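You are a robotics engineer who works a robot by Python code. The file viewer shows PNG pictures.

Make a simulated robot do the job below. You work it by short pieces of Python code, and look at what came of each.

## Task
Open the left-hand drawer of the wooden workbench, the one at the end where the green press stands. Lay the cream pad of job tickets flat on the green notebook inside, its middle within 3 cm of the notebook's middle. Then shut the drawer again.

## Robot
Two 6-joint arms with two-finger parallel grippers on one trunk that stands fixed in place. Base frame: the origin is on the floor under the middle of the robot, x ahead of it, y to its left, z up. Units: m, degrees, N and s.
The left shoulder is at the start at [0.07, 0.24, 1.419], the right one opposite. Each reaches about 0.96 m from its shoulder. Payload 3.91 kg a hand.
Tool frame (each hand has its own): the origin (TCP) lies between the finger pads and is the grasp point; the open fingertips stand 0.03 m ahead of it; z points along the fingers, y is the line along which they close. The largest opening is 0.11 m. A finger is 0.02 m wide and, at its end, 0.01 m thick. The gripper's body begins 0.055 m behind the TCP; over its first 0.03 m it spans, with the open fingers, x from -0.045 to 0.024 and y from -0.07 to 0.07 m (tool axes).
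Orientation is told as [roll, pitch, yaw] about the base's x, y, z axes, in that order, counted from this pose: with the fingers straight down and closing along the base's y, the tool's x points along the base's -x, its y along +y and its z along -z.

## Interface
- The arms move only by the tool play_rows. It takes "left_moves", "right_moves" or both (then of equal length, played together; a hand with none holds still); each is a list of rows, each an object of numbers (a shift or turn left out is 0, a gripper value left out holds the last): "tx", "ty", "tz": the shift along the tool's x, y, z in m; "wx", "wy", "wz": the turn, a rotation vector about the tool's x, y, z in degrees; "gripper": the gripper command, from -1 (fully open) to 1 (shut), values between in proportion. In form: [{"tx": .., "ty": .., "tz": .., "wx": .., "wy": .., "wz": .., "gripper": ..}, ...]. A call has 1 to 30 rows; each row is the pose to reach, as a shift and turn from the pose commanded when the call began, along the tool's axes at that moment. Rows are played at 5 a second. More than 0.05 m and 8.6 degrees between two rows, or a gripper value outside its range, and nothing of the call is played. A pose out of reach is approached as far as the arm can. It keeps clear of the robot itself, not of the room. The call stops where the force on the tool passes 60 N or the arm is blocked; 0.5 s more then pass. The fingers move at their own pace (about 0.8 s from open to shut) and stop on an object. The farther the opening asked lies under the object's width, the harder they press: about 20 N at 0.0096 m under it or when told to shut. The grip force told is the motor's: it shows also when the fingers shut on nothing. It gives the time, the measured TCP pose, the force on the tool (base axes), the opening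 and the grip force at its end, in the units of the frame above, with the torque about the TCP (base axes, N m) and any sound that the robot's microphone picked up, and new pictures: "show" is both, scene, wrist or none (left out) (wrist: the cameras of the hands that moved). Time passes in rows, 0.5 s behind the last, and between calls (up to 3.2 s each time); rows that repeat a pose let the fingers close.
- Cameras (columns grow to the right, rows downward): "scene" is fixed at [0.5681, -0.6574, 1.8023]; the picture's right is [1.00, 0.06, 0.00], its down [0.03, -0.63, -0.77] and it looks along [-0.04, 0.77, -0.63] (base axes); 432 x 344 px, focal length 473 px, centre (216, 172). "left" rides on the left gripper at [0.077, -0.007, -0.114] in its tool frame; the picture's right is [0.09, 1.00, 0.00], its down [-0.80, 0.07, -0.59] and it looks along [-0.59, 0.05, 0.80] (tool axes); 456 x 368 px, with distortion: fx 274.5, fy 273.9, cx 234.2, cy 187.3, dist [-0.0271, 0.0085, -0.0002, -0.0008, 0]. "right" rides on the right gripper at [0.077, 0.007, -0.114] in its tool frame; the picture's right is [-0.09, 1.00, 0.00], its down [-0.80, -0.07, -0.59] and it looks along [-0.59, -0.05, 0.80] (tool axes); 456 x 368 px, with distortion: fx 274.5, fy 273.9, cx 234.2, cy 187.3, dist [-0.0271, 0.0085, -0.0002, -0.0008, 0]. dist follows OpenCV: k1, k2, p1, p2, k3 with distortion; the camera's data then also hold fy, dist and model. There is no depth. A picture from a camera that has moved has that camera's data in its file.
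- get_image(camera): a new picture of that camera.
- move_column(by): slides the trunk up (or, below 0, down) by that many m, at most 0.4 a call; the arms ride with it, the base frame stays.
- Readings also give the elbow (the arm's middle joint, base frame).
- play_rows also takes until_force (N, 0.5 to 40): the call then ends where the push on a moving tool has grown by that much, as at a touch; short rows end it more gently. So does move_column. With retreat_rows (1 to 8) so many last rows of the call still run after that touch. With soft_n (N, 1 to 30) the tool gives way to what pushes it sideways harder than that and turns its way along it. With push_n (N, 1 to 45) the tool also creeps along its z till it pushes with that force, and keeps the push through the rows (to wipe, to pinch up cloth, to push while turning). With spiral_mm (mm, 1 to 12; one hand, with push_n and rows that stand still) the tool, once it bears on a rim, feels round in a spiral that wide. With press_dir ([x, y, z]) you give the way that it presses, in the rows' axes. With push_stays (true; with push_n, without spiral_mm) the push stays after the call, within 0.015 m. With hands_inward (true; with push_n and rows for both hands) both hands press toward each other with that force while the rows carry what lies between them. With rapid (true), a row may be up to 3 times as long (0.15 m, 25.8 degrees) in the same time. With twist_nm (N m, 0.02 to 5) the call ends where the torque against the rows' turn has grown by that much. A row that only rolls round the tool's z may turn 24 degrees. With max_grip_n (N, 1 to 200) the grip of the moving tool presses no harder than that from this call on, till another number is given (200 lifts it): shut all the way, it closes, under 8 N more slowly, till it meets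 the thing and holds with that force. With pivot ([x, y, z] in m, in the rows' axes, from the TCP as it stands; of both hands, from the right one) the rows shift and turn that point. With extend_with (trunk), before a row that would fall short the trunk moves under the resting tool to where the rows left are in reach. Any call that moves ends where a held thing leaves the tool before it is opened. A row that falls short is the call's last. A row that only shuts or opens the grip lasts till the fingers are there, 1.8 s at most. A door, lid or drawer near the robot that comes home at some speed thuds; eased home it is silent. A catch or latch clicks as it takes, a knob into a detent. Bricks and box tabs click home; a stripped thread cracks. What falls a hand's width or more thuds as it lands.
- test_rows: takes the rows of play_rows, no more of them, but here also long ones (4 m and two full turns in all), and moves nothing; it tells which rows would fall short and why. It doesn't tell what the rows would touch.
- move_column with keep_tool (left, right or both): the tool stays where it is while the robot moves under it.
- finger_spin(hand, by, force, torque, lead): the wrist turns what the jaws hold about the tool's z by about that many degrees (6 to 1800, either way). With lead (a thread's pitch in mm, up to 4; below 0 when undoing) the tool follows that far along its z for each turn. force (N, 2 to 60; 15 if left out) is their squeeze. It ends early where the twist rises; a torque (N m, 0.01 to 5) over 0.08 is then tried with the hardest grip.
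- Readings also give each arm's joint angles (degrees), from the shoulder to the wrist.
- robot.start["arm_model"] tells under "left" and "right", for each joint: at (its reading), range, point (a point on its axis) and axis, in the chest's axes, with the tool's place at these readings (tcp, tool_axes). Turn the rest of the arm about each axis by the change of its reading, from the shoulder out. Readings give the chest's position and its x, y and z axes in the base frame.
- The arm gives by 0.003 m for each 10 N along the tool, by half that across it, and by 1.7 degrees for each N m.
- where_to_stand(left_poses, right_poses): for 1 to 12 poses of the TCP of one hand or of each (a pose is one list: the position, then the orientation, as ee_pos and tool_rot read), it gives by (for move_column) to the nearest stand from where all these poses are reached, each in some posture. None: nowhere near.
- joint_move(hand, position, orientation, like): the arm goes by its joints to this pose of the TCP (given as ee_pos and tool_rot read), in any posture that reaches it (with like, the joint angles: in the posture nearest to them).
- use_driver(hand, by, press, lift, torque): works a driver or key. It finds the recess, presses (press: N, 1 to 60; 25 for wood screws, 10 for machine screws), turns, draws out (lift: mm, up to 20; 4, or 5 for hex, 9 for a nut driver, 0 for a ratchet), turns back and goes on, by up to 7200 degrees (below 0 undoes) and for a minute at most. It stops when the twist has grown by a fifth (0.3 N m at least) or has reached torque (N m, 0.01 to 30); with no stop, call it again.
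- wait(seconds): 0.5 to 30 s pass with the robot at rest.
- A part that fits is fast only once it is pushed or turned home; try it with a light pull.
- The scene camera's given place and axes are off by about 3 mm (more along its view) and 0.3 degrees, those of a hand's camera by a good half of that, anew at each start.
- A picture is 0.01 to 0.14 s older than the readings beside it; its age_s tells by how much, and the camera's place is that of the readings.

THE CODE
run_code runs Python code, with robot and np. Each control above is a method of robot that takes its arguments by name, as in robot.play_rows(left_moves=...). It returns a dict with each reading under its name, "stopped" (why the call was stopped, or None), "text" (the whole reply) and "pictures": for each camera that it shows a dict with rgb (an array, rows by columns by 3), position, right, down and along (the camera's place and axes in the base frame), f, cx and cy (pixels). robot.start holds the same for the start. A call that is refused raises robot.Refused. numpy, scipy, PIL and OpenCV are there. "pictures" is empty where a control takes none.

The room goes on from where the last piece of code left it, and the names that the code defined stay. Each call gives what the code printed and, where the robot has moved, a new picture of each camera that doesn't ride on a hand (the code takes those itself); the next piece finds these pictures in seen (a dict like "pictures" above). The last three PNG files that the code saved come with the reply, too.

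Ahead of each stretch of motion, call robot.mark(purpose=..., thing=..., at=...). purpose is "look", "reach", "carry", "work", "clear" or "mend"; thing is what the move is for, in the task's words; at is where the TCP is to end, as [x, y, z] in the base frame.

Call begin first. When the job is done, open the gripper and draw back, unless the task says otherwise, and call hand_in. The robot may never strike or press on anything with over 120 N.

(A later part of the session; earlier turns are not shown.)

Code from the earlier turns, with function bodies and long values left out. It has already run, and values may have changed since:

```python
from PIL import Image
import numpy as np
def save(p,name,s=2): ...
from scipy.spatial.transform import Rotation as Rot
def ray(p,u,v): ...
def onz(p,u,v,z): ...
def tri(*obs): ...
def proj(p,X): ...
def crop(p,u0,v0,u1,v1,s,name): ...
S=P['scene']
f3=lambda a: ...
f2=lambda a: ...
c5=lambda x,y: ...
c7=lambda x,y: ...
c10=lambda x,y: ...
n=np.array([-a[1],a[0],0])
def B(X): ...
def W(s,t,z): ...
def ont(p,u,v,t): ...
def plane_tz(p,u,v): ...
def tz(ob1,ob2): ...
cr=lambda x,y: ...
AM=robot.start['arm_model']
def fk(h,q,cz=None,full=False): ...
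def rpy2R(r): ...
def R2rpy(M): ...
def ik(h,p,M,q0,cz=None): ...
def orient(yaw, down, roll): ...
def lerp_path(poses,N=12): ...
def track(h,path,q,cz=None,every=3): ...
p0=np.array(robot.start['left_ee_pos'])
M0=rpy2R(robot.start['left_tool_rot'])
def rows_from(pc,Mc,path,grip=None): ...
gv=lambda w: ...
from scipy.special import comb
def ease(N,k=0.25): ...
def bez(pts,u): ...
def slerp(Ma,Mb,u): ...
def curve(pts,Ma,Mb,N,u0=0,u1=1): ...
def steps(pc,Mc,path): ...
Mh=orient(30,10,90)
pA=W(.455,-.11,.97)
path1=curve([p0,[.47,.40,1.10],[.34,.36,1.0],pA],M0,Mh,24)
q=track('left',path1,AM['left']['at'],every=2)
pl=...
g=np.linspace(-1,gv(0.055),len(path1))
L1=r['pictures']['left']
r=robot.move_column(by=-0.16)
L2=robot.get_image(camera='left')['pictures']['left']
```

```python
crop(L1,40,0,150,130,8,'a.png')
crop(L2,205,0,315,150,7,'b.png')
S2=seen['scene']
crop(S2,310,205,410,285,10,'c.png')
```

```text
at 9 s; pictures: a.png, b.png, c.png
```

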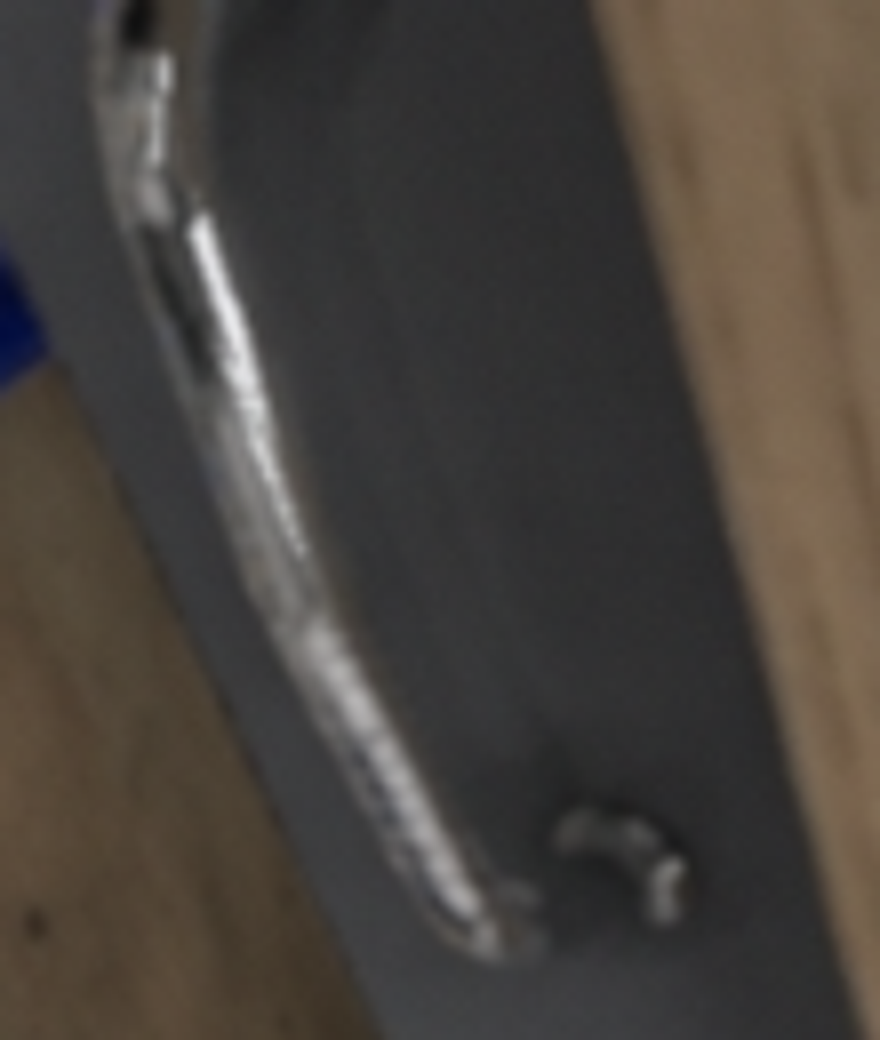

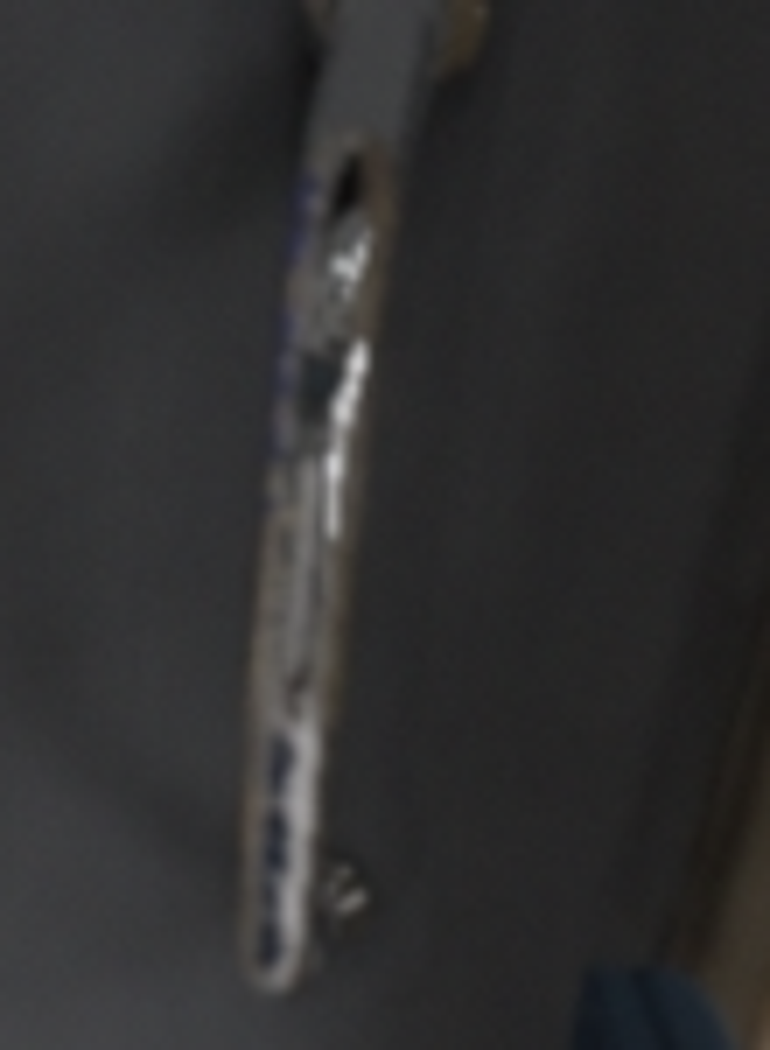

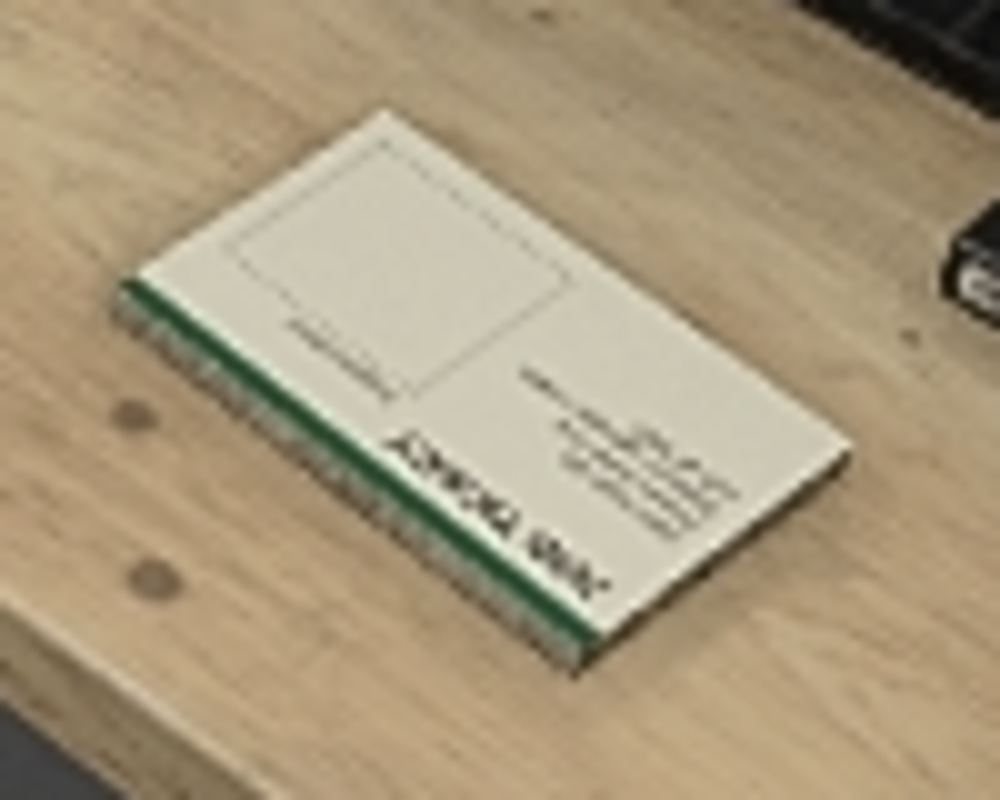

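```python
def cc(u0,v0,s): return lambda x,y:(u0+(x+.5)/s-.5,v0+(y+.5)/s-.5)
ca=cc(40,0,8);cb=cc(205,0,7);cp=cc(310,205,10)
X,e=tri((L1,*ca(618,880)),(L2,*cb(320,910)));print('right post base',B(X),e)
X,e=tri((L1,*ca(480,930)),(L2,*cb(275,965)));print('right bend',B(X),e)
X,e=tri((L1,*ca(315,635)),(L2,*cb(292,715)));print('seg',B(X),e)
X,e=tri((L1,*ca(175,225)),(L2,*cb(328,345)));print('seg2',B(X),e)
print('bar',tz((L1,*ca(262,500)),(L2,*cb(303,590))))
for zz in [0.797,0.80]:
    print([B(onz(L1,*ca(*xy),zz)) for xy in [(155,10),(150,120),(175,225),(262,500),(315,635),(400,810),(480,930),(618,880)]])
print('front bottom',tz((L1,f2(170),f2(250)),(L2,f2(400),f2(250))))
print('top edge',tz((L1,f2(343),f2(150)),(L2,f2(783),f2(150))),'lower',tz((L1,f2(268),f2(150)),(L2,f2(683),f2(150))))
for zt in [.912,.915,.918]:
    C=np.array([onz(S2,*cp(*xy),zt) for xy in [(118,286),(385,108),(855,445),(580,648)]])
    print(zt,C.mean(0),B(C.mean(0)),[round(np.linalg.norm(C[i]-C[(i+1)%4]),4) for i in range(4)],np.degrees(np.arctan2(*(C[3]-C[0]+C[2]-C[1])[[1,0]])))
print(onz(S2,*cp(578,680),.903),onz(S2,*cp(580,648),.915))
```

```text
right post base [0.551 0.042 0.802] [0.0013, 0.0013]
right bend [0.54  0.015 0.799] [0.0015, 0.0015]
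seg [0.492 0.007 0.799] [0.0015, 0.0015]
seg2 [0.448 0.012 0.799] [0.0018, 0.0018]
bar [0.007 0.799]
[array([0.434, 0.023, 0.797]), array([0.442, 0.016, 0.797]), array([0.451, 0.014, 0.797]), array([0.479, 0.009, 0.797]), array([0.495, 0.009, 0.797]), array([0.52 , 0.01 , 0.797]), array([0.543, 0.016, 0.797]), array([0.558, 0.048, 0.797])]
[array([0.432, 0.019, 0.8  ]), array([0.44 , 0.013, 0.8  ]), array([0.449, 0.01 , 0.8  ]), array([0.477, 0.006, 0.8  ]), array([0.493, 0.005, 0.8  ]), array([0.518, 0.007, 0.8  ]), array([0.54 , 0.012, 0.8  ]), array([0.554, 0.044, 0.8  ])]
front bottom [0.047 0.741]
top edge [-0.007  0.899] lower [-0.008  0.866]
0.912 [0.88  0.175 0.912] [1.091 0.139 0.912] [np.float64(0.1051), np.float64(0.1495), np.float64(0.1053), np.float64(0.1476)] -49.43487781635013
0.915 [0.879 0.172 0.915] [1.092 0.136 0.915] [np.float64(0.1047), np.float64(0.149), np.float64(0.1049), np.float64(0.1471)] -49.43487781635012
0.918 [0.878 0.169 0.918] [1.094 0.134 0.918] [np.float64(0.1044), np.float64(0.1485), np.float64(0.1046), np.float64(0.1466)] -49.43487781635011
[0.889 0.082 0.903] [0.887 0.082 0.915]
at 9 s; pictures: none, as the robot has not moved
```

```python
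pc=np.array(r['left_ee_pos']);Mc=Mh.copy()
pH=W(.486,-.002,.8003)
path=[(pc+(pH-pc)*u,Mh) for u in ease(9)]
g=list(np.linspace(gv(.055),gv(.04),9))
path+= [(pH,Mh)]*2; g+=[gv(.04),1]
robot.mark(purpose='reach',thing='handle of the left-hand drawer',at=pH.tolist())
r=robot.play_rows(left_moves=rows_from(pc,Mc,path,g),show='wrist')
print(r['text']);L3=r['pictures']['left'];save(L3,'l.png',2);print(B(r['left_ee_pos']))
```

```text
t: 11.8
left_ee_pos: [0.3513, 0.5028, 0.8002]
left_tool_rot: [80.1, -0.3, -60.3]
left_ft_force: [0.0, 1.7, 2.3]
left_mean force: [0.11, 0.48, 0.71]
left_wrist_torque: [-0.17, -0.26, 0.0]
left_width: 0.0117
left_grasp_force: 19.8
left_joint angles: [-40.1, 34.1, 0.0, 110.7, -72.9, -42.1, 22.9]
left_elbow: [-0.1319, 0.4693, 0.9852]
right_ee_pos: [0.7238, -0.2387, 0.9434]
right_tool_rot: [-0.1, 0.1, 0.0]
right_ft_force: [-0.4, 0.7, 0.7]
right_mean force: [0.1, -0.13, -0.06]
right_wrist_torque: [0.01, -0.01, 0.01]
right_width: 0.1101
right_grasp_force: 0.1
right_joint angles: [47.9, 0.0, 0.0, 67.1, -0.1, -115.1, 0.0]
right_elbow: [0.3869, -0.2388, 1.0009]
left joints allow a turn about the tool's z of: [190.0, -150.0]
trunk travel left (down, up): [-0.754, 0.186]
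chest position: [0.0032, 0.0011, 1.2589]
chest axes: [[1.0, 0.0001, -0.0018], [-0.0001, 1.0, -0.001], [0.0018, 0.001, 1.0]]
[ 0.485 -0.002  0.8  ]
at 12 s; pictures: scene, l.png
```

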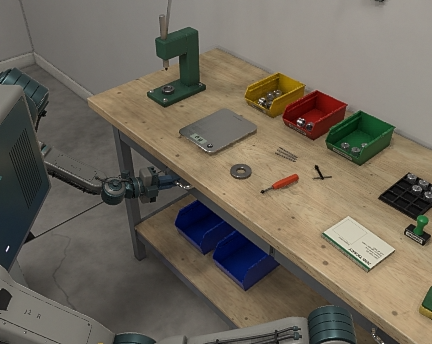

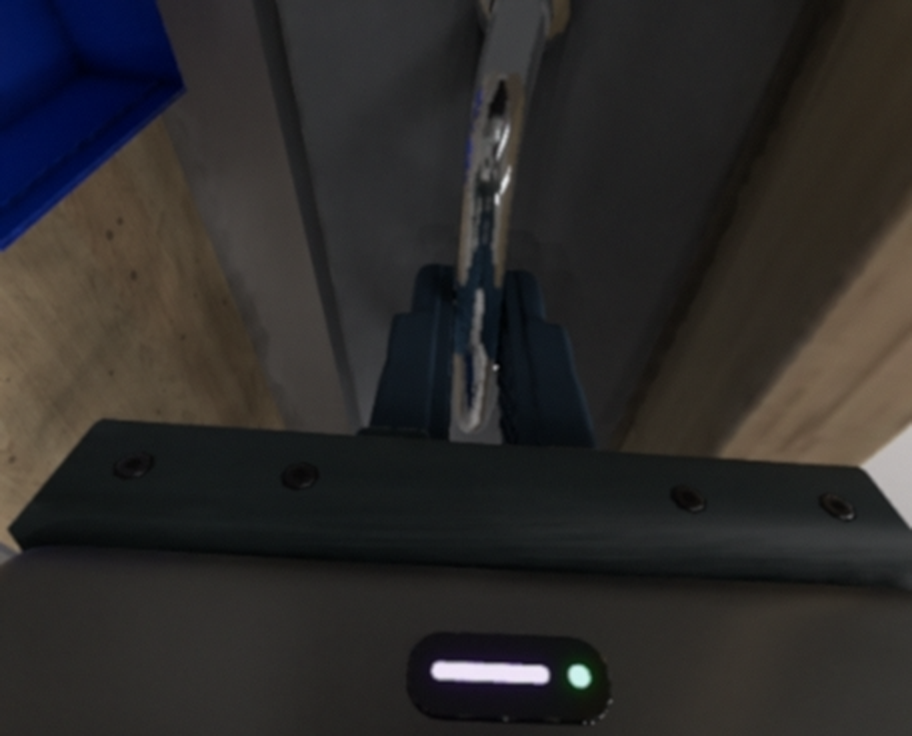

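```python
D=0.26
pO=pH-n*D
path=[(pH+(pO-pH)*u,Mh) for u in ease(18,0.3)]
print(robot.test_rows(left_moves=rows_from(pH,Mh,path))['text'])
robot.mark(purpose='work',thing='left-hand drawer (pull open)',at=pO.tolist())
r=robot.play_rows(left_moves=rows_from(pH,Mh,path),soft_n=10,show='both')
print(r['stopped'],r['text']);L4=r['pictures']['left'];save(L4,'l.png',2);print(B(r['left_ee_pos']))
S3=r['pictures']['scene'];crop(S3,40,110,300,300,5,'s.png')
```

```text
every row is in reach
None t: 15.9
left_ee_pos: [0.1687, 0.3185, 0.8001]
left_tool_rot: [80.4, -0.9, -60.2]
left_ft_force: [1.8, 3.7, -0.5]
left_wrist_torque: [-0.26, -0.23, 0.11]
left_width: 0.0116
left_grasp_force: 20.0
left_joint angles: [-62.2, -3.1, 0.0, 118.2, -129.0, -35.4, 48.9]
left_elbow: [-0.2832, 0.2184, 1.0513]
right_ee_pos: [0.7242, -0.2398, 0.9417]
right_tool_rot: [-0.1, 0.1, 0.0]
right_ft_force: [-0.7, -0.5, -0.1]
right_wrist_torque: [0.01, 0.04, -0.01]
right_width: 0.1101
right_grasp_force: 0.1
right_joint angles: [48.0, 0.0, 0.0, 67.0, -0.1, -115.0, 0.0]
right_elbow: [0.3869, -0.2388, 1.0009]
left joints allow a turn about the tool's z of: [220.0, -120.0]
trunk travel left (down, up): [-0.754, 0.186]
chest position: [0.0031, 0.0008, 1.2588]
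chest axes: [[1.0, 0.0, -0.0018], [0.0, 1.0, -0.0008], [0.0018, 0.0008, 1.0]]
[ 0.486 -0.261  0.8  ]
at 16 s; pictures: scene, l.png, s.png
```

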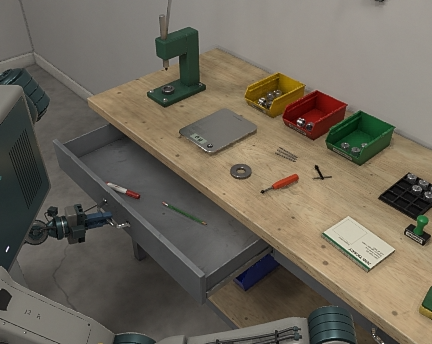

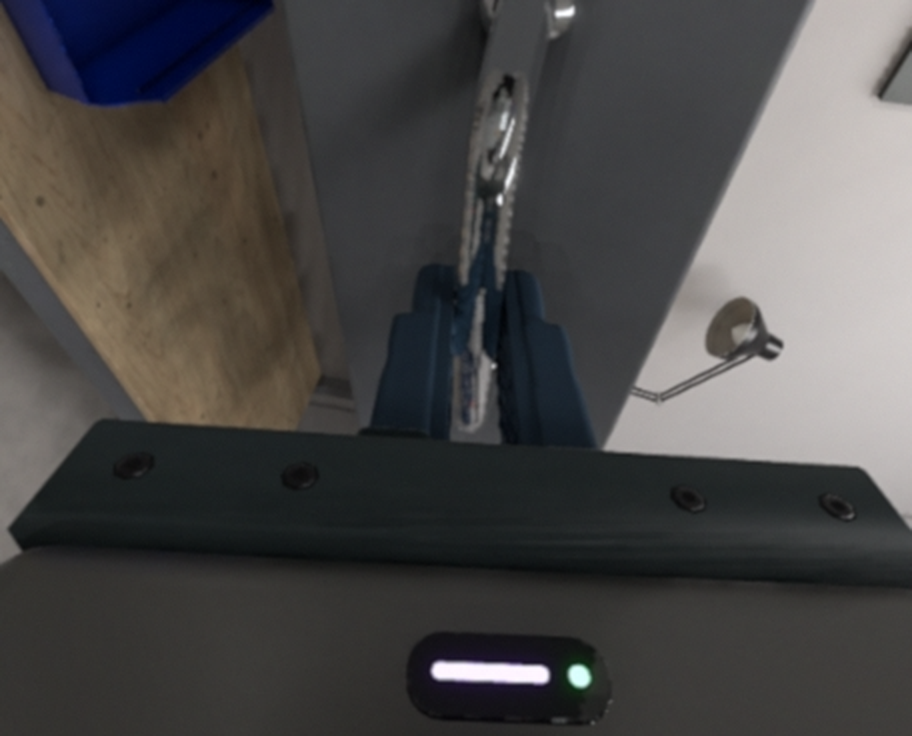

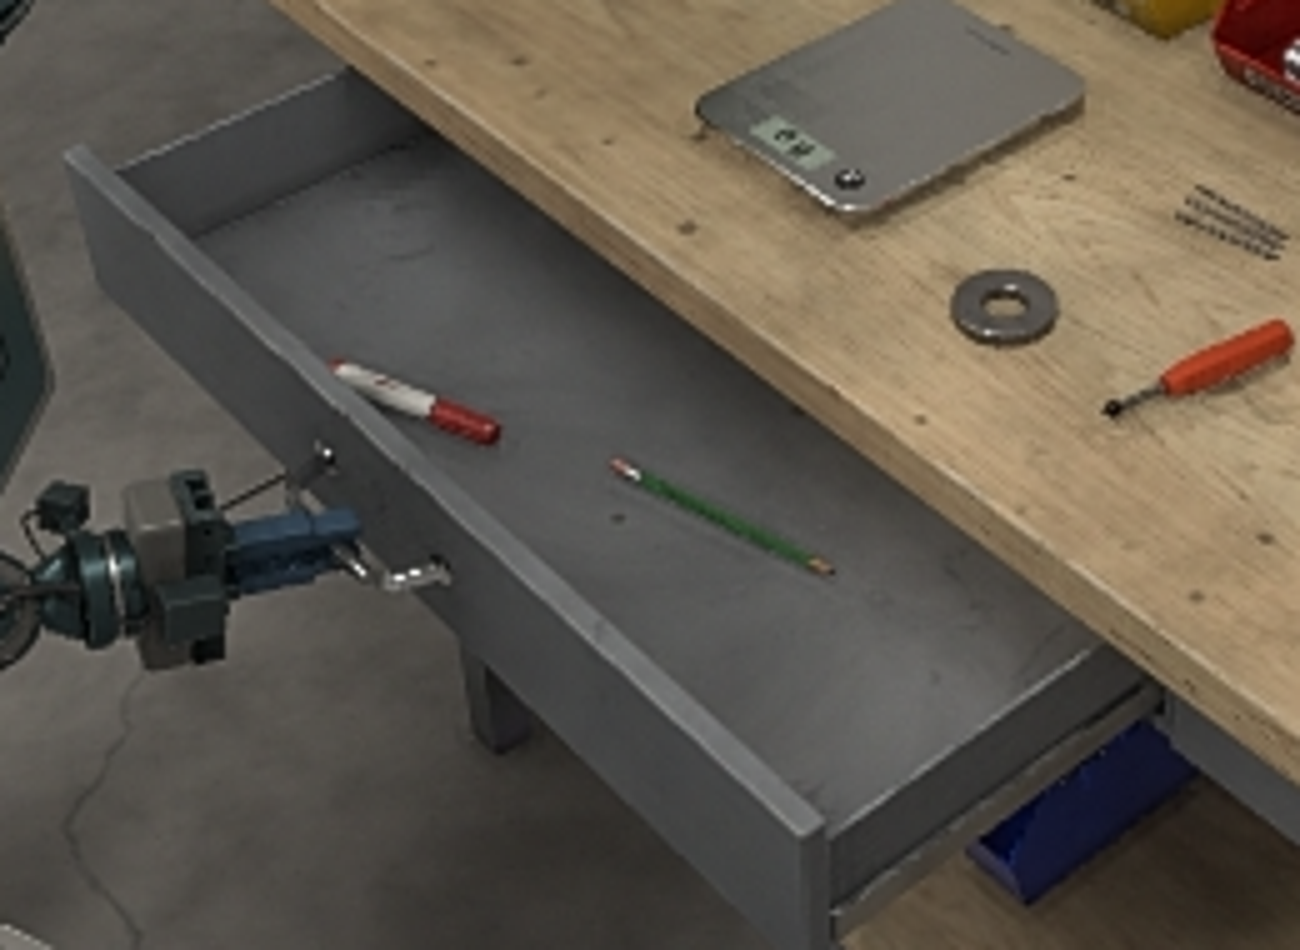

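```python
ims=[robot.get_image(camera='scene')['pictures']['scene'] for _ in range(6)]
def avg(ims):
    p=dict(ims[0]);p['rgb']=np.mean([i['rgb'].astype(float) for i in ims],0);return p
Sa=avg(ims)
def cropg(p,u0,v0,u1,v1,s,name,gain=1,gam=1):
    x=np.clip(p['rgb'][v0:v1,u0:u1].astype(float)/255*gain,0,1)**gam
    im=Image.fromarray((x*255).astype(np.uint8)); im=im.resize((im.width*s,im.height*s),Image.BICUBIC); im.save(name)
cropg(Sa,140,150,260,240,10,'a.png',2.2,.8)
cs=cc(40,110,5)
for nm,xy,t in [('front top L',(66,155),-.215),('front top R',(806,840),-.215),('front low L',(100,288),-.215)]:
    print(nm,ont(S3,*cs(*xy),t))
for z in [.75,.76,.77]:
    print(z,[B(onz(S3,*cs(*xy),z)) for xy in [(195,240),(435,135),(797,410),(335,365),(495,435),(615,462),(830,572)]])
print([B(onz(S3,*cs(*xy),.845)) for xy in [(118,172),(350,66),(828,850),(1100,645)]])
print([B(onz(S3,*cs(*xy),.859)) for xy in [(66,155),(85,145),(806,840),(824,825)]])
Rr=robot.get_image(camera='right')['pictures']['right'];save(Rr,'r.png',2)
```

```text
front top L [ 0.135 -0.215  0.884]
front top R [ 0.896 -0.215  0.882]
front low L [ 0.132 -0.215  0.768]
0.75 [array([ 0.104, -0.129,  0.75 ]), array([0.109, 0.076, 0.75 ]), array([0.54 , 0.078, 0.75 ]), array([ 0.294, -0.128,  0.75 ]), array([ 0.426, -0.087,  0.75 ]), array([ 0.5  , -0.044,  0.75 ]), array([ 0.669, -0.005,  0.75 ])]
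0.76 [array([ 0.117, -0.134,  0.76 ]), array([0.122, 0.069, 0.76 ]), array([0.549, 0.071, 0.76 ]), array([ 0.305, -0.133,  0.76 ]), array([ 0.436, -0.093,  0.76 ]), array([ 0.509, -0.05 ,  0.76 ]), array([ 0.676, -0.011,  0.76 ])]
0.77 [array([ 0.13 , -0.139,  0.77 ]), array([0.135, 0.062, 0.77 ]), array([0.558, 0.063, 0.77 ]), array([ 0.316, -0.138,  0.77 ]), array([ 0.445, -0.098,  0.77 ]), array([ 0.518, -0.056,  0.77 ]), array([ 0.684, -0.017,  0.77 ])]
[array([ 0.122, -0.179,  0.845]), array([0.115, 0.012, 0.845]), array([ 0.886, -0.193,  0.845]), array([0.88 , 0.008, 0.845])]
[array([ 0.1  , -0.203,  0.859]), array([ 0.097, -0.187,  0.859]), array([ 0.882, -0.204,  0.859]), array([ 0.881, -0.191,  0.859])]
at 16 s; pictures: a.png, r.png
```

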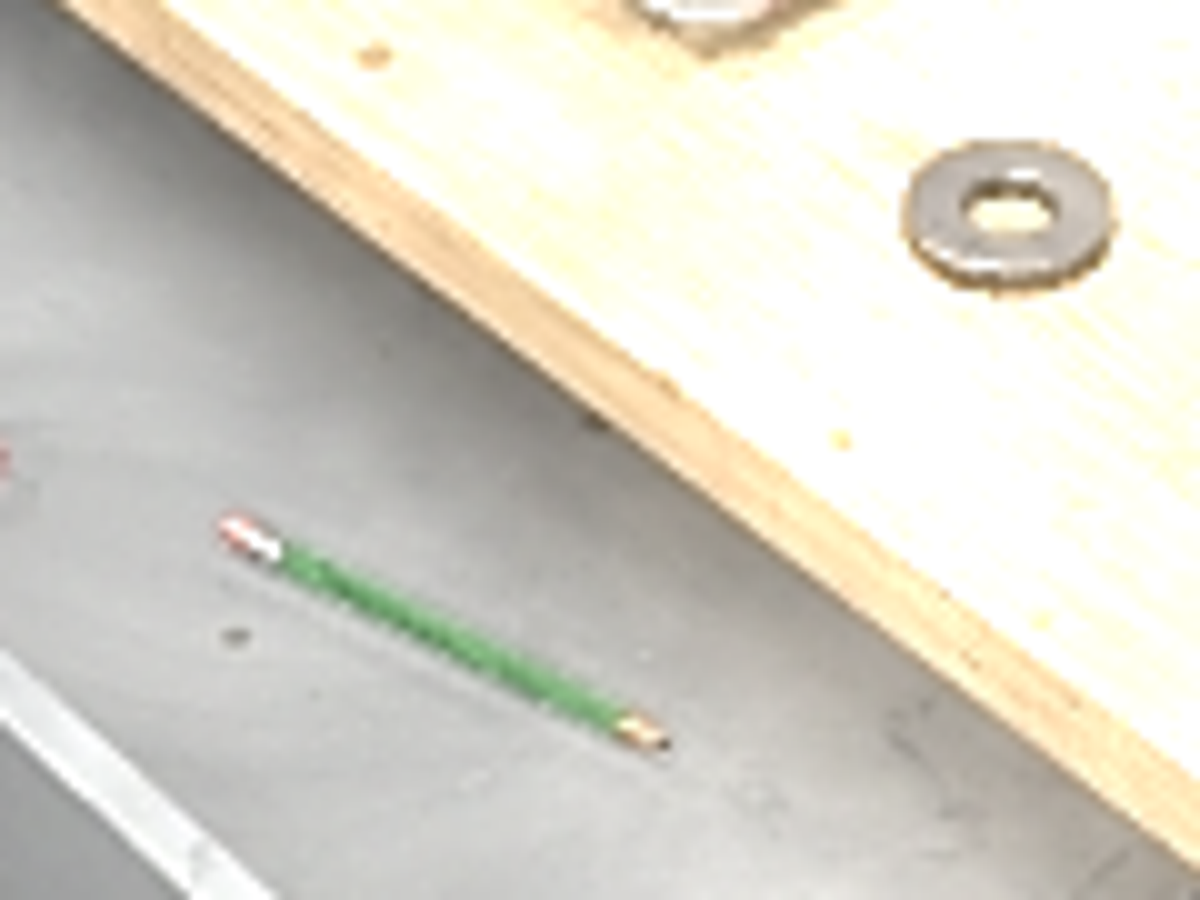

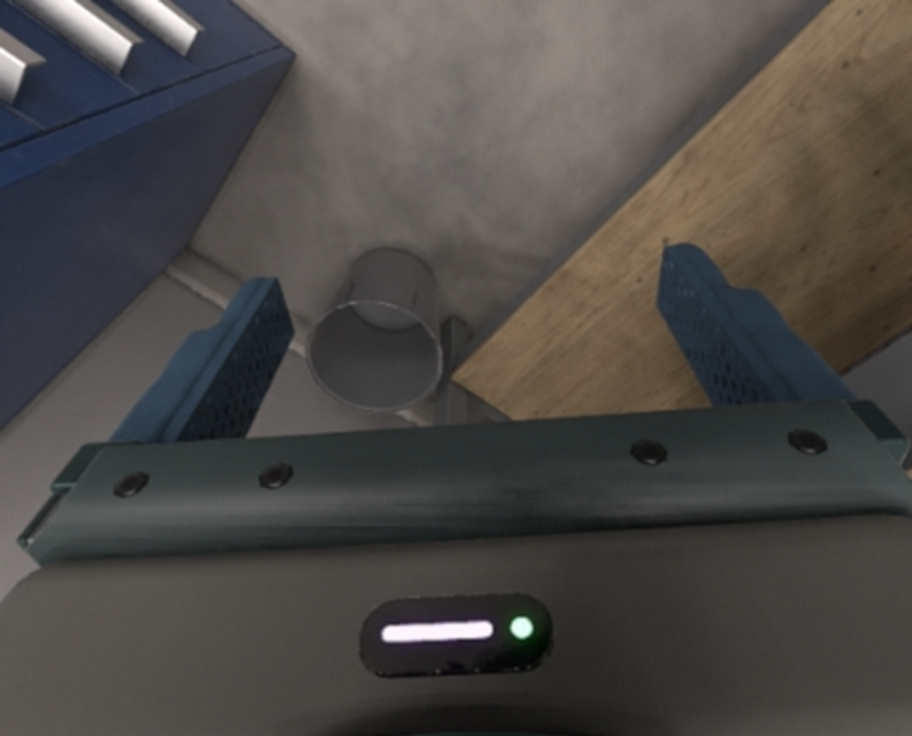

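```python
print(r['left_ee_pos'],pO)
for dz in [0,.10,.18]:
  for yaw in [30,15,0,-10]:
    My=orient(yaw,10,90)
    pl=[(pO-[0,0,dz],My)]+[(pO-[0,0,dz]-n*k*0.02,My) for k in range(1,14)]
    tx=robot.test_rows(left_moves=rows_from(pO,Mh,pl))['text']
    print(dz,yaw,tx[:230])
S1=None
cropg(Sa,0,60,130,344,4,'a.png',1.8,.8)
cropg(S,0,0,130,344,3,'b.png',1.8,.8)
```

```text
[0.1687, 0.3185, 0.8001] [0.168 0.318 0.8  ]
0 30 left hand would fall short: row 4, 5, 6, 7, 8, 9, 10, 11, 12, 13, 14 (row 4: joint 1 at its end (1 is at the shoulder); short by 0.011 m and 0.0 degrees; no clear posture reaches the last pose from here; with extend_with the robot
0 15 left hand would fall short: row 3, 4, 5, 6, 7, 8, 9, 10, 11, 12, 13, 14 (row 3: joint 1 at its end (1 is at the shoulder); short by 0.011 m and 0.0 degrees; no clear posture reaches the last pose from here; with extend_with the ro
0 0 left hand would fall short: row 2, 3, 4, 5, 6, 7, 8, 9, 10, 11, 12, 13, 14 (row 2: joint 1 at its end (1 is at the shoulder); short by 0.008 m and 0.0 degrees; the last pose is in reach with the trunk moved by 0.1 m; with extend_w
0 -10 left hand would fall short: row 2, 3, 4, 5, 6, 7, 8, 9, 10, 11, 12, 13, 14 (row 2: joint 1, 4 at its end (1 is at the shoulder); short by 0.013 m and 0.0 degrees; the last pose is in reach with the trunk moved by 0.15 m; with exte
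0.1 30 left hand would fall short: row 9, 10, 11, 12, 13, 14 (row 9: the arm would meet the robot's body; short by 0.018 m and 0.0 degrees; no clear posture reaches the last pose from here; it does with the tool turned by [-4.0, -3.0, -3
0.1 15 left hand would fall short: row 6, 7, 8, 9, 10, 11, 12, 13, 14 (row 6: joint 4 at its end (1 is at the shoulder); short by 0.014 m and 0.0 degrees; no clear posture reaches the last pose from here; it does with the tool turned by 
0.1 0 left hand would fall short: row 1, 2, 3, 4, 5, 6, 7, 8, 9, 10, 11, 12, 13, 14 (row 1: joint 4 at its end (1 is at the shoulder); short by 0.006 m and 2.0 degrees; another posture of the arm reaches the last pose; with extend_with 
0.1 -10 left hand would fall short: row 1, 2, 3, 4, 5, 6, 7, 8, 9, 10, 11, 12, 13, 14 (row 1: joint 4 at its end (1 is at the shoulder); short by 0.025 m and 10.0 degrees; the last pose is in reach with the trunk moved by 0.05 m; with ext
0.18 30 left hand would fall short: row 9, 10, 11, 12, 13, 14 (row 9: the arm would meet the robot's body; short by 0.016 m and 0.0 degrees; no clear posture reaches the last pose from here; it does with the tool turned by [-4.0, -3.0, -3
0.18 15 left hand would fall short: row 6, 7, 8, 9, 10, 11, 12, 13, 14 (row 6: joint 4 at its end (1 is at the shoulder); short by 0.012 m and 1.0 degrees; no clear posture reaches the last pose from here; it does with the tool turned by 
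0.18 0 left hand would fall short: row 1, 2, 3, 4, 5, 6, 7, 8, 9, 10, 11, 12, 13, 14 (row 1: joint 4 at its end (1 is at the shoulder); short by 0.034 m and 6.0 degrees; another posture of the arm reaches the last pose; with extend_with 
0.18 -10 left hand would fall short: row 1, 2, 3, 4, 5, 6, 7, 8, 9, 10, 11, 12, 13, 14 (row 1: joint 4 at its end (1 is at the shoulder); short by 0.061 m and 14.0 degrees; another posture of the arm reaches the last pose; with extend_with
at 16 s; pictures: scene, a.png, b.png
```

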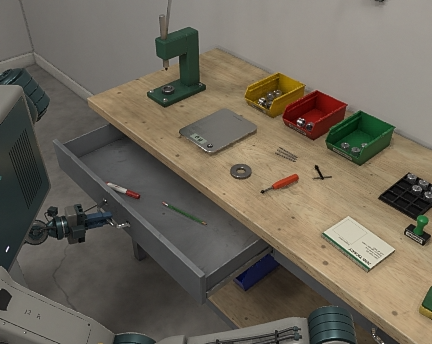

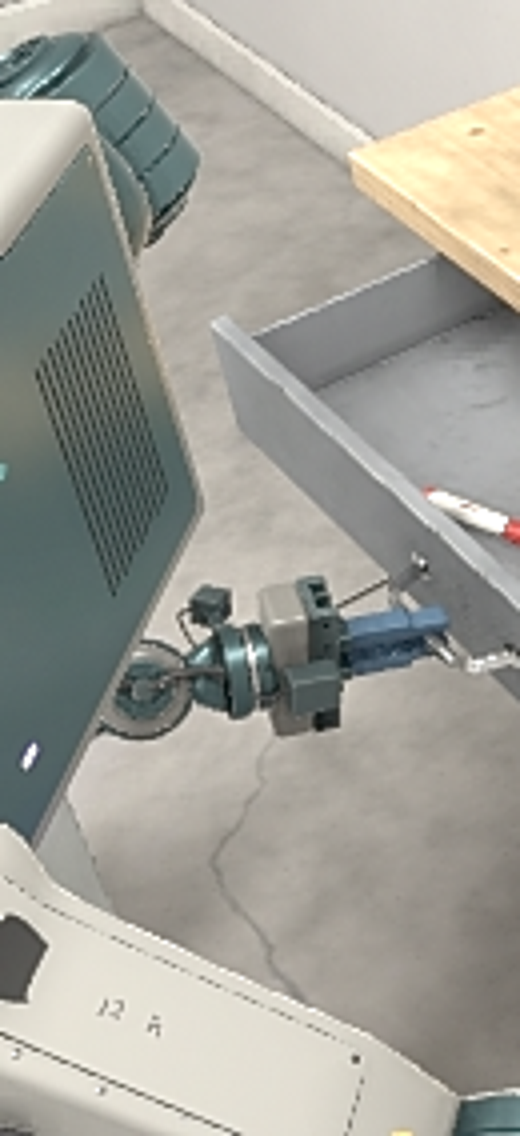

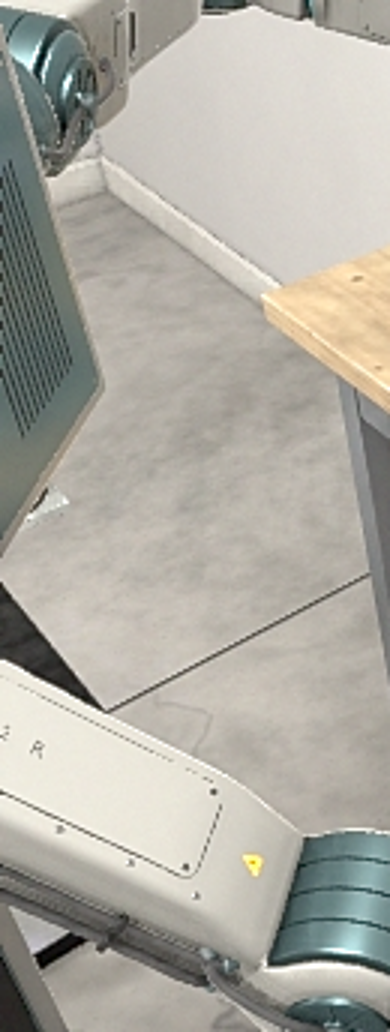

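```python
def shift(p,dz):
    q=dict(p);q['position']=np.array(p['position'])+[0,0,dz];return q
print('chest corner',tri((shift(S,-0.16),34.3,127.5),(Sa,50.3,186.5)))
print('bench back corner',B(onz(S,216,48,.9)))
qn=np.array(r['left_joint angles'])
pB=W(.505,-.298,.806)
print('back off');qb=track('left',lerp_path([(pO,Mh),(pB,Mh)],3),qn,1.259,1)
print(robot.test_rows(left_moves=rows_from(pO,Mh,lerp_path([(pO,Mh),(pB,Mh)],3)))['text'])
CZ=1.419;dzc=CZ-1.259
pB2=pB+[0,0,dzc]
for s_,lean in [(.49,0),(.55,15),(.52,10)]:
    Mv=orient(-45,90-lean,0)
    print('---',s_,lean)
    pT=W(s_,-.206,.905)
    path=curve([pB2,W(s_,-.24,.96),W(s_,-.206,.95),pT],Mh,Mv,16)
    q=track('left',path,qb,CZ,4)
    pl=lerp_path([(pT,Mv),(W(s_,-.206,.857),Mv)],1)+lerp_path([(W(s_,-.206,.857),Mv),(W(s_,-.446,.857),Mv)],6)+[(W(s_,-.446,.91),Mv)]
    q=track('left',pl,q,CZ,2)
    full=[(pB,Mh)]+[(p-[0,0,dzc],M) for p,M in [(pB2,Mh)]+path+pl]
    print(robot.test_rows(left_moves=rows_from(pO,Mh,full))['text'][:300])
```

```text
chest corner (array([0.149, 0.131, 1.097]), [0.0013, 0.0013])
bench back corner [-0.009  0.647  0.9  ]
back off
0 [ 0.492 -0.274  0.802] [ -63.   -6.    0.  118. -132.  -34.   49.] 0.0 elb [-0.284  0.195  1.055] wr [0.002 0.211 0.835]
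1 [ 0.499 -0.286  0.804] [ -63.   -9.    0.  118. -137.  -34.   52.] 0.0 elb [-0.284  0.174  1.061] wr [-0.002  0.198  0.837]
2 [ 0.505 -0.298  0.806] [ -64.  -12.    0.  118. -142.  -33.   55.] 0.0 elb [-0.283  0.153  1.067] wr [-0.006  0.185  0.839]
every row is in reach
--- 0.49 0
3 [ 0.498 -0.269  0.962] [-64.  -7.   0. 127. -94. -24.  14.] 0.0 elb [-0.286  0.188  1.222] wr [0.024 0.213 1.04 ]
7 [ 0.492 -0.23   0.95 ] [-56.  10.   0. 136. -27. -53. -30.] 0.0 elb [-0.255  0.311  1.178] wr [0.094 0.268 1.096]
11 [ 0.49  -0.209  0.926] [-45.  30.   0. 135.   9. -78. -25.] 0.0 elb [-0.166  0.445  1.154] wr [0.171 0.325 1.11 ]
15 [ 0.49  -0.206  0.905] [-39.  35.   0. 129.  27. -85. -24.] 0.0 elb [-0.125  0.475  1.146] wr [0.21  0.355 1.095]
1 [ 0.49  -0.246  0.857] [-41.  23.   0. 124.  17. -81. -32.] 0.0 elb [-0.163  0.398  1.121] wr [0.182 0.326 1.047]
3 [ 0.49  -0.326  0.857] [-49.   9.   0. 128.   6. -79. -40.] 0.0 elb [-0.222  0.3    1.137] wr [0.126 0.27  1.047]
5 [ 0.49  -0.406  0.857] [-58.  -7.   0. 128.  -4. -71. -50.] 0.0 elb [-0.263  0.187  1.185] wr [0.069 0.213 1.047]
7 [ 0.49  -0.446  0.91 ] [-66. -19.   0. 136.  -8. -70. -60.] 0.0024 elb [-0.276  0.104  1.244] wr [0.044 0.186 1.099]
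left hand would fall short: row 26 (row 26: the arm would meet the robot's body; short by 0.036 m and 0.0 degrees; the last pose is in reach with the trunk moved by 0.05 m; with extend_with the robot looks for a place from which the rows are in reach)
--- 0.55 15
3 [ 0.525 -0.269  0.962] [-62. -10.   0. 127. -96. -20.  14.] 0.0 elb [-0.276  0.164  1.211] wr [0.038 0.201 1.039]
7 [ 0.544 -0.23   0.95 ] [-52.   4.   0. 136. -21. -47. -39.] 0.0 elb [-0.24   0.265  1.151] wr [0.115 0.249 1.092]
11 [ 0.55  -0.209  0.926] [-41.  25.   0. 133.  13. -70. -30.] 0.0 elb [-0.162  0.41   1.127] wr [0.185 0.313 1.104]
15 [ 0.55  -0.206  0.905] [-37.  32.   0. 128.  32. -73. -28.] 0.0 elb [-0.124  0.454  1.128] wr [0.218 0.347 1.089]
1 [ 0.55  -0.246  0.857] [-39.  20.   0. 123.  25. -70. -36.] 0.0 elb [-0.159  0.38   1.109] wr [0.19  0.319 1.041]
3 [ 0.55  -0.326  0.857] [-47.   6.   0. 126.  15. -68. -44.] 0.0 elb [-0.216  0.284  1.128] wr [0.133 0.262 1.041]
5 [ 0.55  -0.406  0.857] [-56.  -9.   0. 127.   8. -62. -56.] 0.0 elb [-0.255  0.173  1.177] wr [0.077 0.206 1.041]
7 [ 0.55  -0.446  0.91 ] [-65. -22.   0. 135.   5. -62. -67.] 0.0 elb [-0.268  0.088  1.241] wr [0.049 0.177 1.094]
left hand would fall short: row 25, 26 (row 25: the arm would meet the robot's body; short by 0.006 m and 0.0 degrees; the last pose is in reach with the trunk moved by 0.1 m; with extend_with the robot looks for a place from which the rows are in reach)
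--- 0.52 10
3 [ 0.512 -0.269  0.962] [-63.  -9.   0. 127. -95. -22.  15.] 0.0 elb [-0.282  0.178  1.216] wr [0.03  0.208 1.039]
7 [ 0.518 -0.23   0.95 ] [-54.   8.   0. 136. -23. -49. -33.] 0.0 elb [-0.25   0.295  1.167] wr [0.102 0.262 1.093]
11 [ 0.52  -0.209  0.926] [-44.  29.   0. 134.  12. -71. -26.] 0.0 elb [-0.166  0.44   1.15 ] wr [0.173 0.324 1.107]
15 [ 0.52  -0.206  0.905] [-39.  36.   0. 128.  31. -75. -25.] 0.0 elb [-0.127  0.477  1.149] wr [0.208 0.357 1.092]
1 [ 0.52  -0.246  0.857] [-41.  23.   0. 124.  23. -72. -34.] 0.0 elb [-0.164  0.4    1.123] wr [0.18  0.329 1.044]
3 [ 0.52  -0.326  0.857] [-49.   9.   0. 127.  13. -70. -41.] 0.0 elb [-0.223  0.304  1.139] wr [0.124 0.272 1.044]
5 [ 0.52  -0.406  0.857] [-58.  -7.   0. 128.   5. -64. -53.] 0.0 elb [-0.264  0.191  1.185] wr [0.067 0.215 1.044]
7 [ 0.52  -0.446  0.91 ] [-66. -18.   0. 136.   2. -65. -63.] 0.0026 elb [-0.279  0.112  1.243] wr [0.042 0.188 1.096]
left hand would fall short: row 26 (row 26: the arm would meet the robot's body; short by 0.023 m and 0.0 degrees; the last pose is in reach with the trunk moved by 0.05 m; with extend_with the robot looks for a place from which the rows are in reach)
at 16 s; pictures: scene
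```

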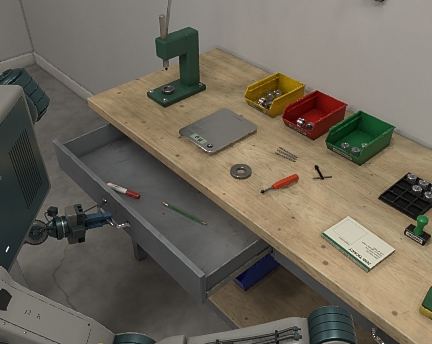

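```python
robot.mark(purpose='clear',thing='handle of the left-hand drawer',at=pB.tolist())
pB=W(.503,-.301,.803)
path=[(pO,Mh)]+[(pO+(pB-pO)*u,Mh) for u in ease(5)]
print(robot.test_rows(left_moves=rows_from(pO,Mh,path))['text'])
r=robot.play_rows(left_moves=rows_from(pO,Mh,path,gv(.04)),show='both')
print(r['stopped'],B(r['left_ee_pos']),r['left_tool_rot'],r['left_ft_force'],r['left_width'],r['left_joint angles'])
L5=r['pictures']['left'];save(L5,'l.png',2)
S4=r['pictures']['scene'];cropg(S4,30,180,160,270,8,'s.png',1.6,.9)
```

```text
every row is in reach
None [ 0.501 -0.302  0.804] [80.2, -0.1, -60.2] [0.9, 0.6, 0.6] 0.0403 [-64.9, -12.0, 0.0, 117.8, -143.9, -34.4, 57.0]
at 19 s; pictures: scene, l.png, s.png
```

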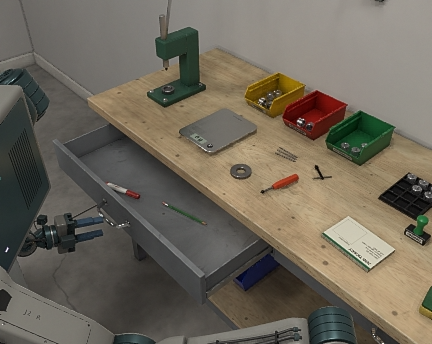

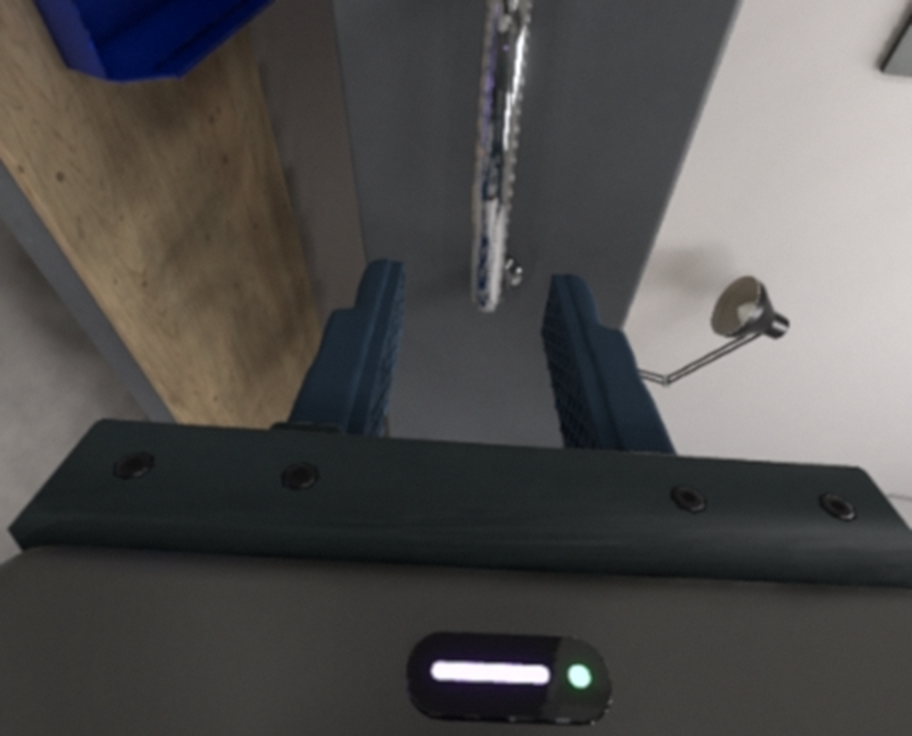

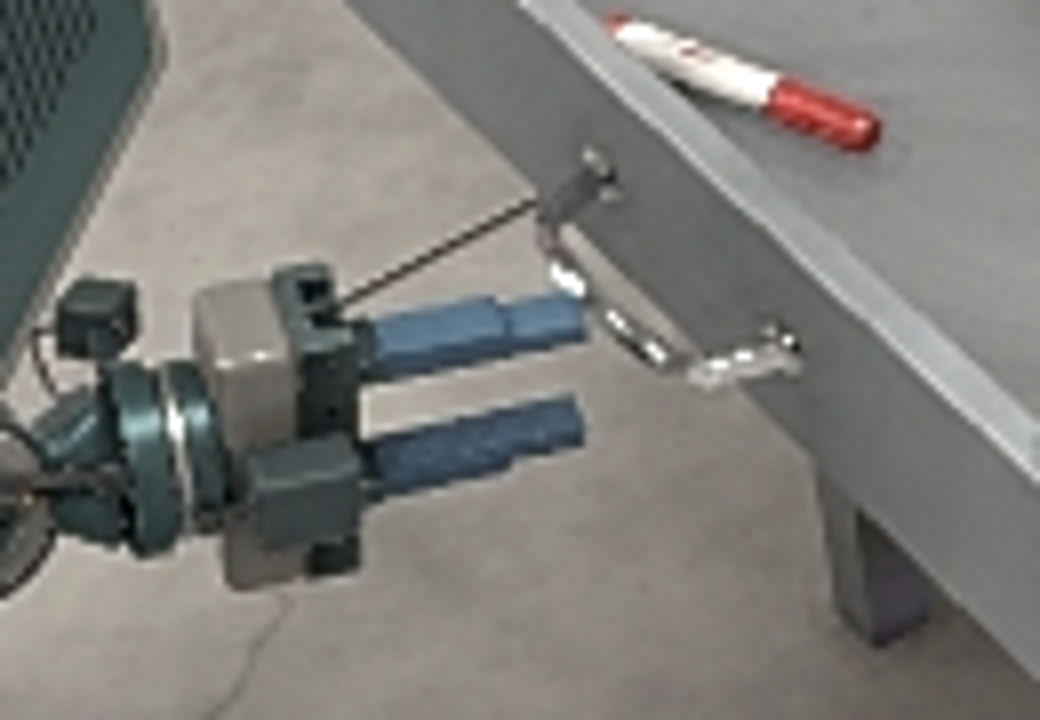

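```python
robot.mark(purpose='reach',thing="top of the left-hand drawer's front",at=W(.49,-.206,.857).tolist())
r=robot.move_column(by=0.16)
print(r['stopped'],B(r['left_ee_pos']),r['left_tool_rot'],r['left_ft_force'],r['left_width'],r['left_joint angles'],r['chest position'])
L6=robot.get_image(camera='left')['pictures']['left'];save(L6,'l.png',2)
cropg(L6,0,0,300,230,4,'a.png',1.8,.8)
```

```text
None [ 0.501 -0.3    0.963] [80.2, -0.1, -60.2] [-0.6, 0.7, -0.3] 0.0403 [-64.9, -11.9, 0.0, 117.8, -143.8, -34.5, 57.0] [0.0027, -0.0004, 1.4188]
at 22 s; pictures: scene, l.png, a.png
```

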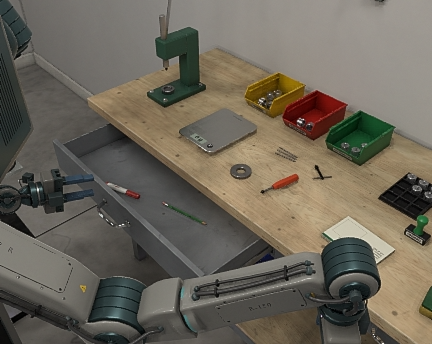

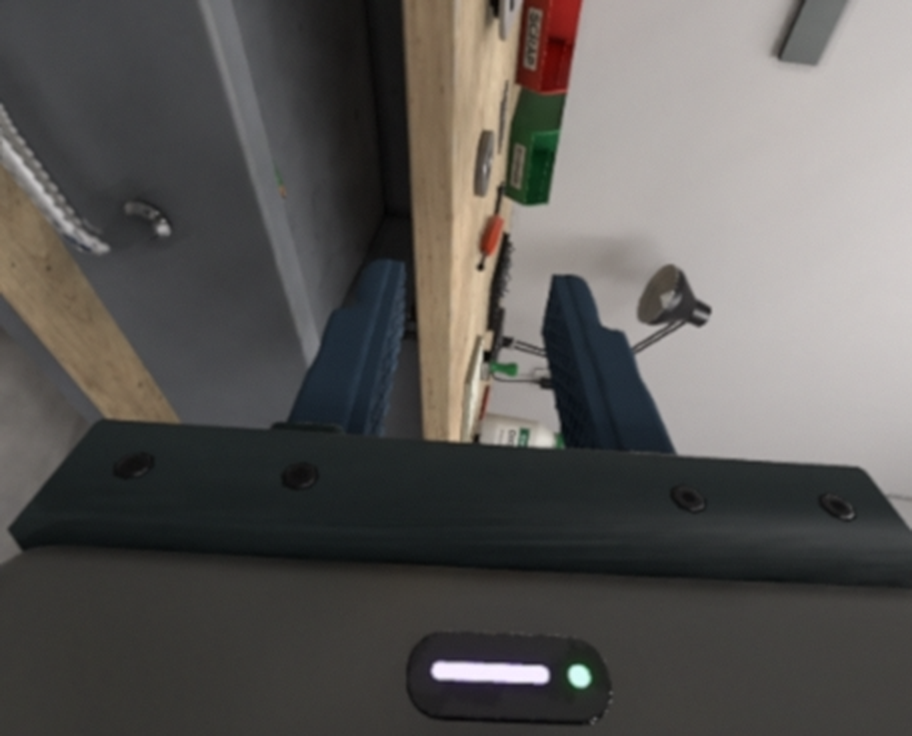

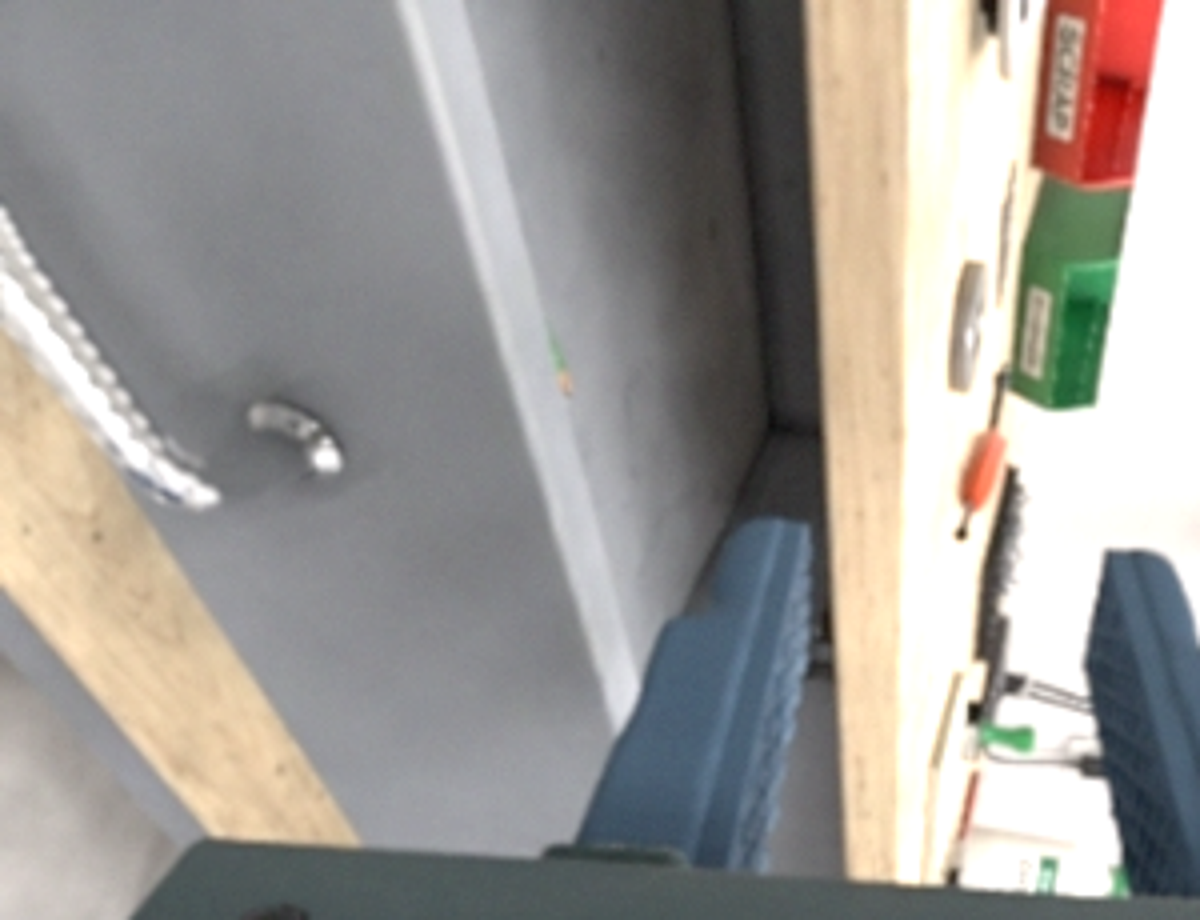

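```python
c4=cc(0,0,4)
X,e=tri((L6,*c4(570,395)),(S3,*cs(830,572)));print('pencil tip',B(X),e)
X,e=tri((L6,*c4(715,225)),(S3,*cs(797,410)));print('spot?',B(X),e)
for z in [.755,.765]:
    print(z,[B(onz(L6,*c4(*xy),z)) for xy in [(775,425),(735,0),(470,0),(600,0),(603,50),(715,225),(720,545)]])
print('panel top outer',tz((L6,*c4(450,200)),(L5,f2(680),f2(160))))
print('panel', B(onz(L6,*c4(458,200),.862)),B(onz(L6,*c4(510,200),.862)))
print(B(L6['position']))
Ls=avg([robot.get_image(camera='left')['pictures']['left'] for _ in range(5)])
cropg(Ls,100,0,220,130,8,'a.png',3,.8)
Sb=avg([robot.get_image(camera='scene')['pictures']['scene'] for _ in range(5)])
cropg(Sb,45,110,205,230,8,'b.png',2.2,.8)
```

```text
pencil tip [ 0.675 -0.011  0.755] [0.0028, 0.0028]
spot? [0.607 0.022 0.82 ] [0.0056, 0.0056]
0.755 [array([0.866, 0.244, 0.755]), array([0.602, 0.241, 0.755]), array([ 0.527, -0.016,  0.755]), array([0.555, 0.08 , 0.755]), array([0.571, 0.075, 0.755]), array([0.69 , 0.175, 0.755]), array([0.871, 0.118, 0.755])]
0.765 [array([0.845, 0.216, 0.765]), array([0.592, 0.212, 0.765]), array([ 0.521, -0.033,  0.765]), array([0.548, 0.059, 0.765]), array([0.563, 0.054, 0.765]), array([0.677, 0.149, 0.765]), array([0.849, 0.095, 0.765])]
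panel top outer [-0.213  0.858]
panel [ 0.489 -0.217  0.862] [ 0.496 -0.201  0.862]
[ 0.398 -0.391  0.976]
at 22 s; pictures: a.png, b.png
```

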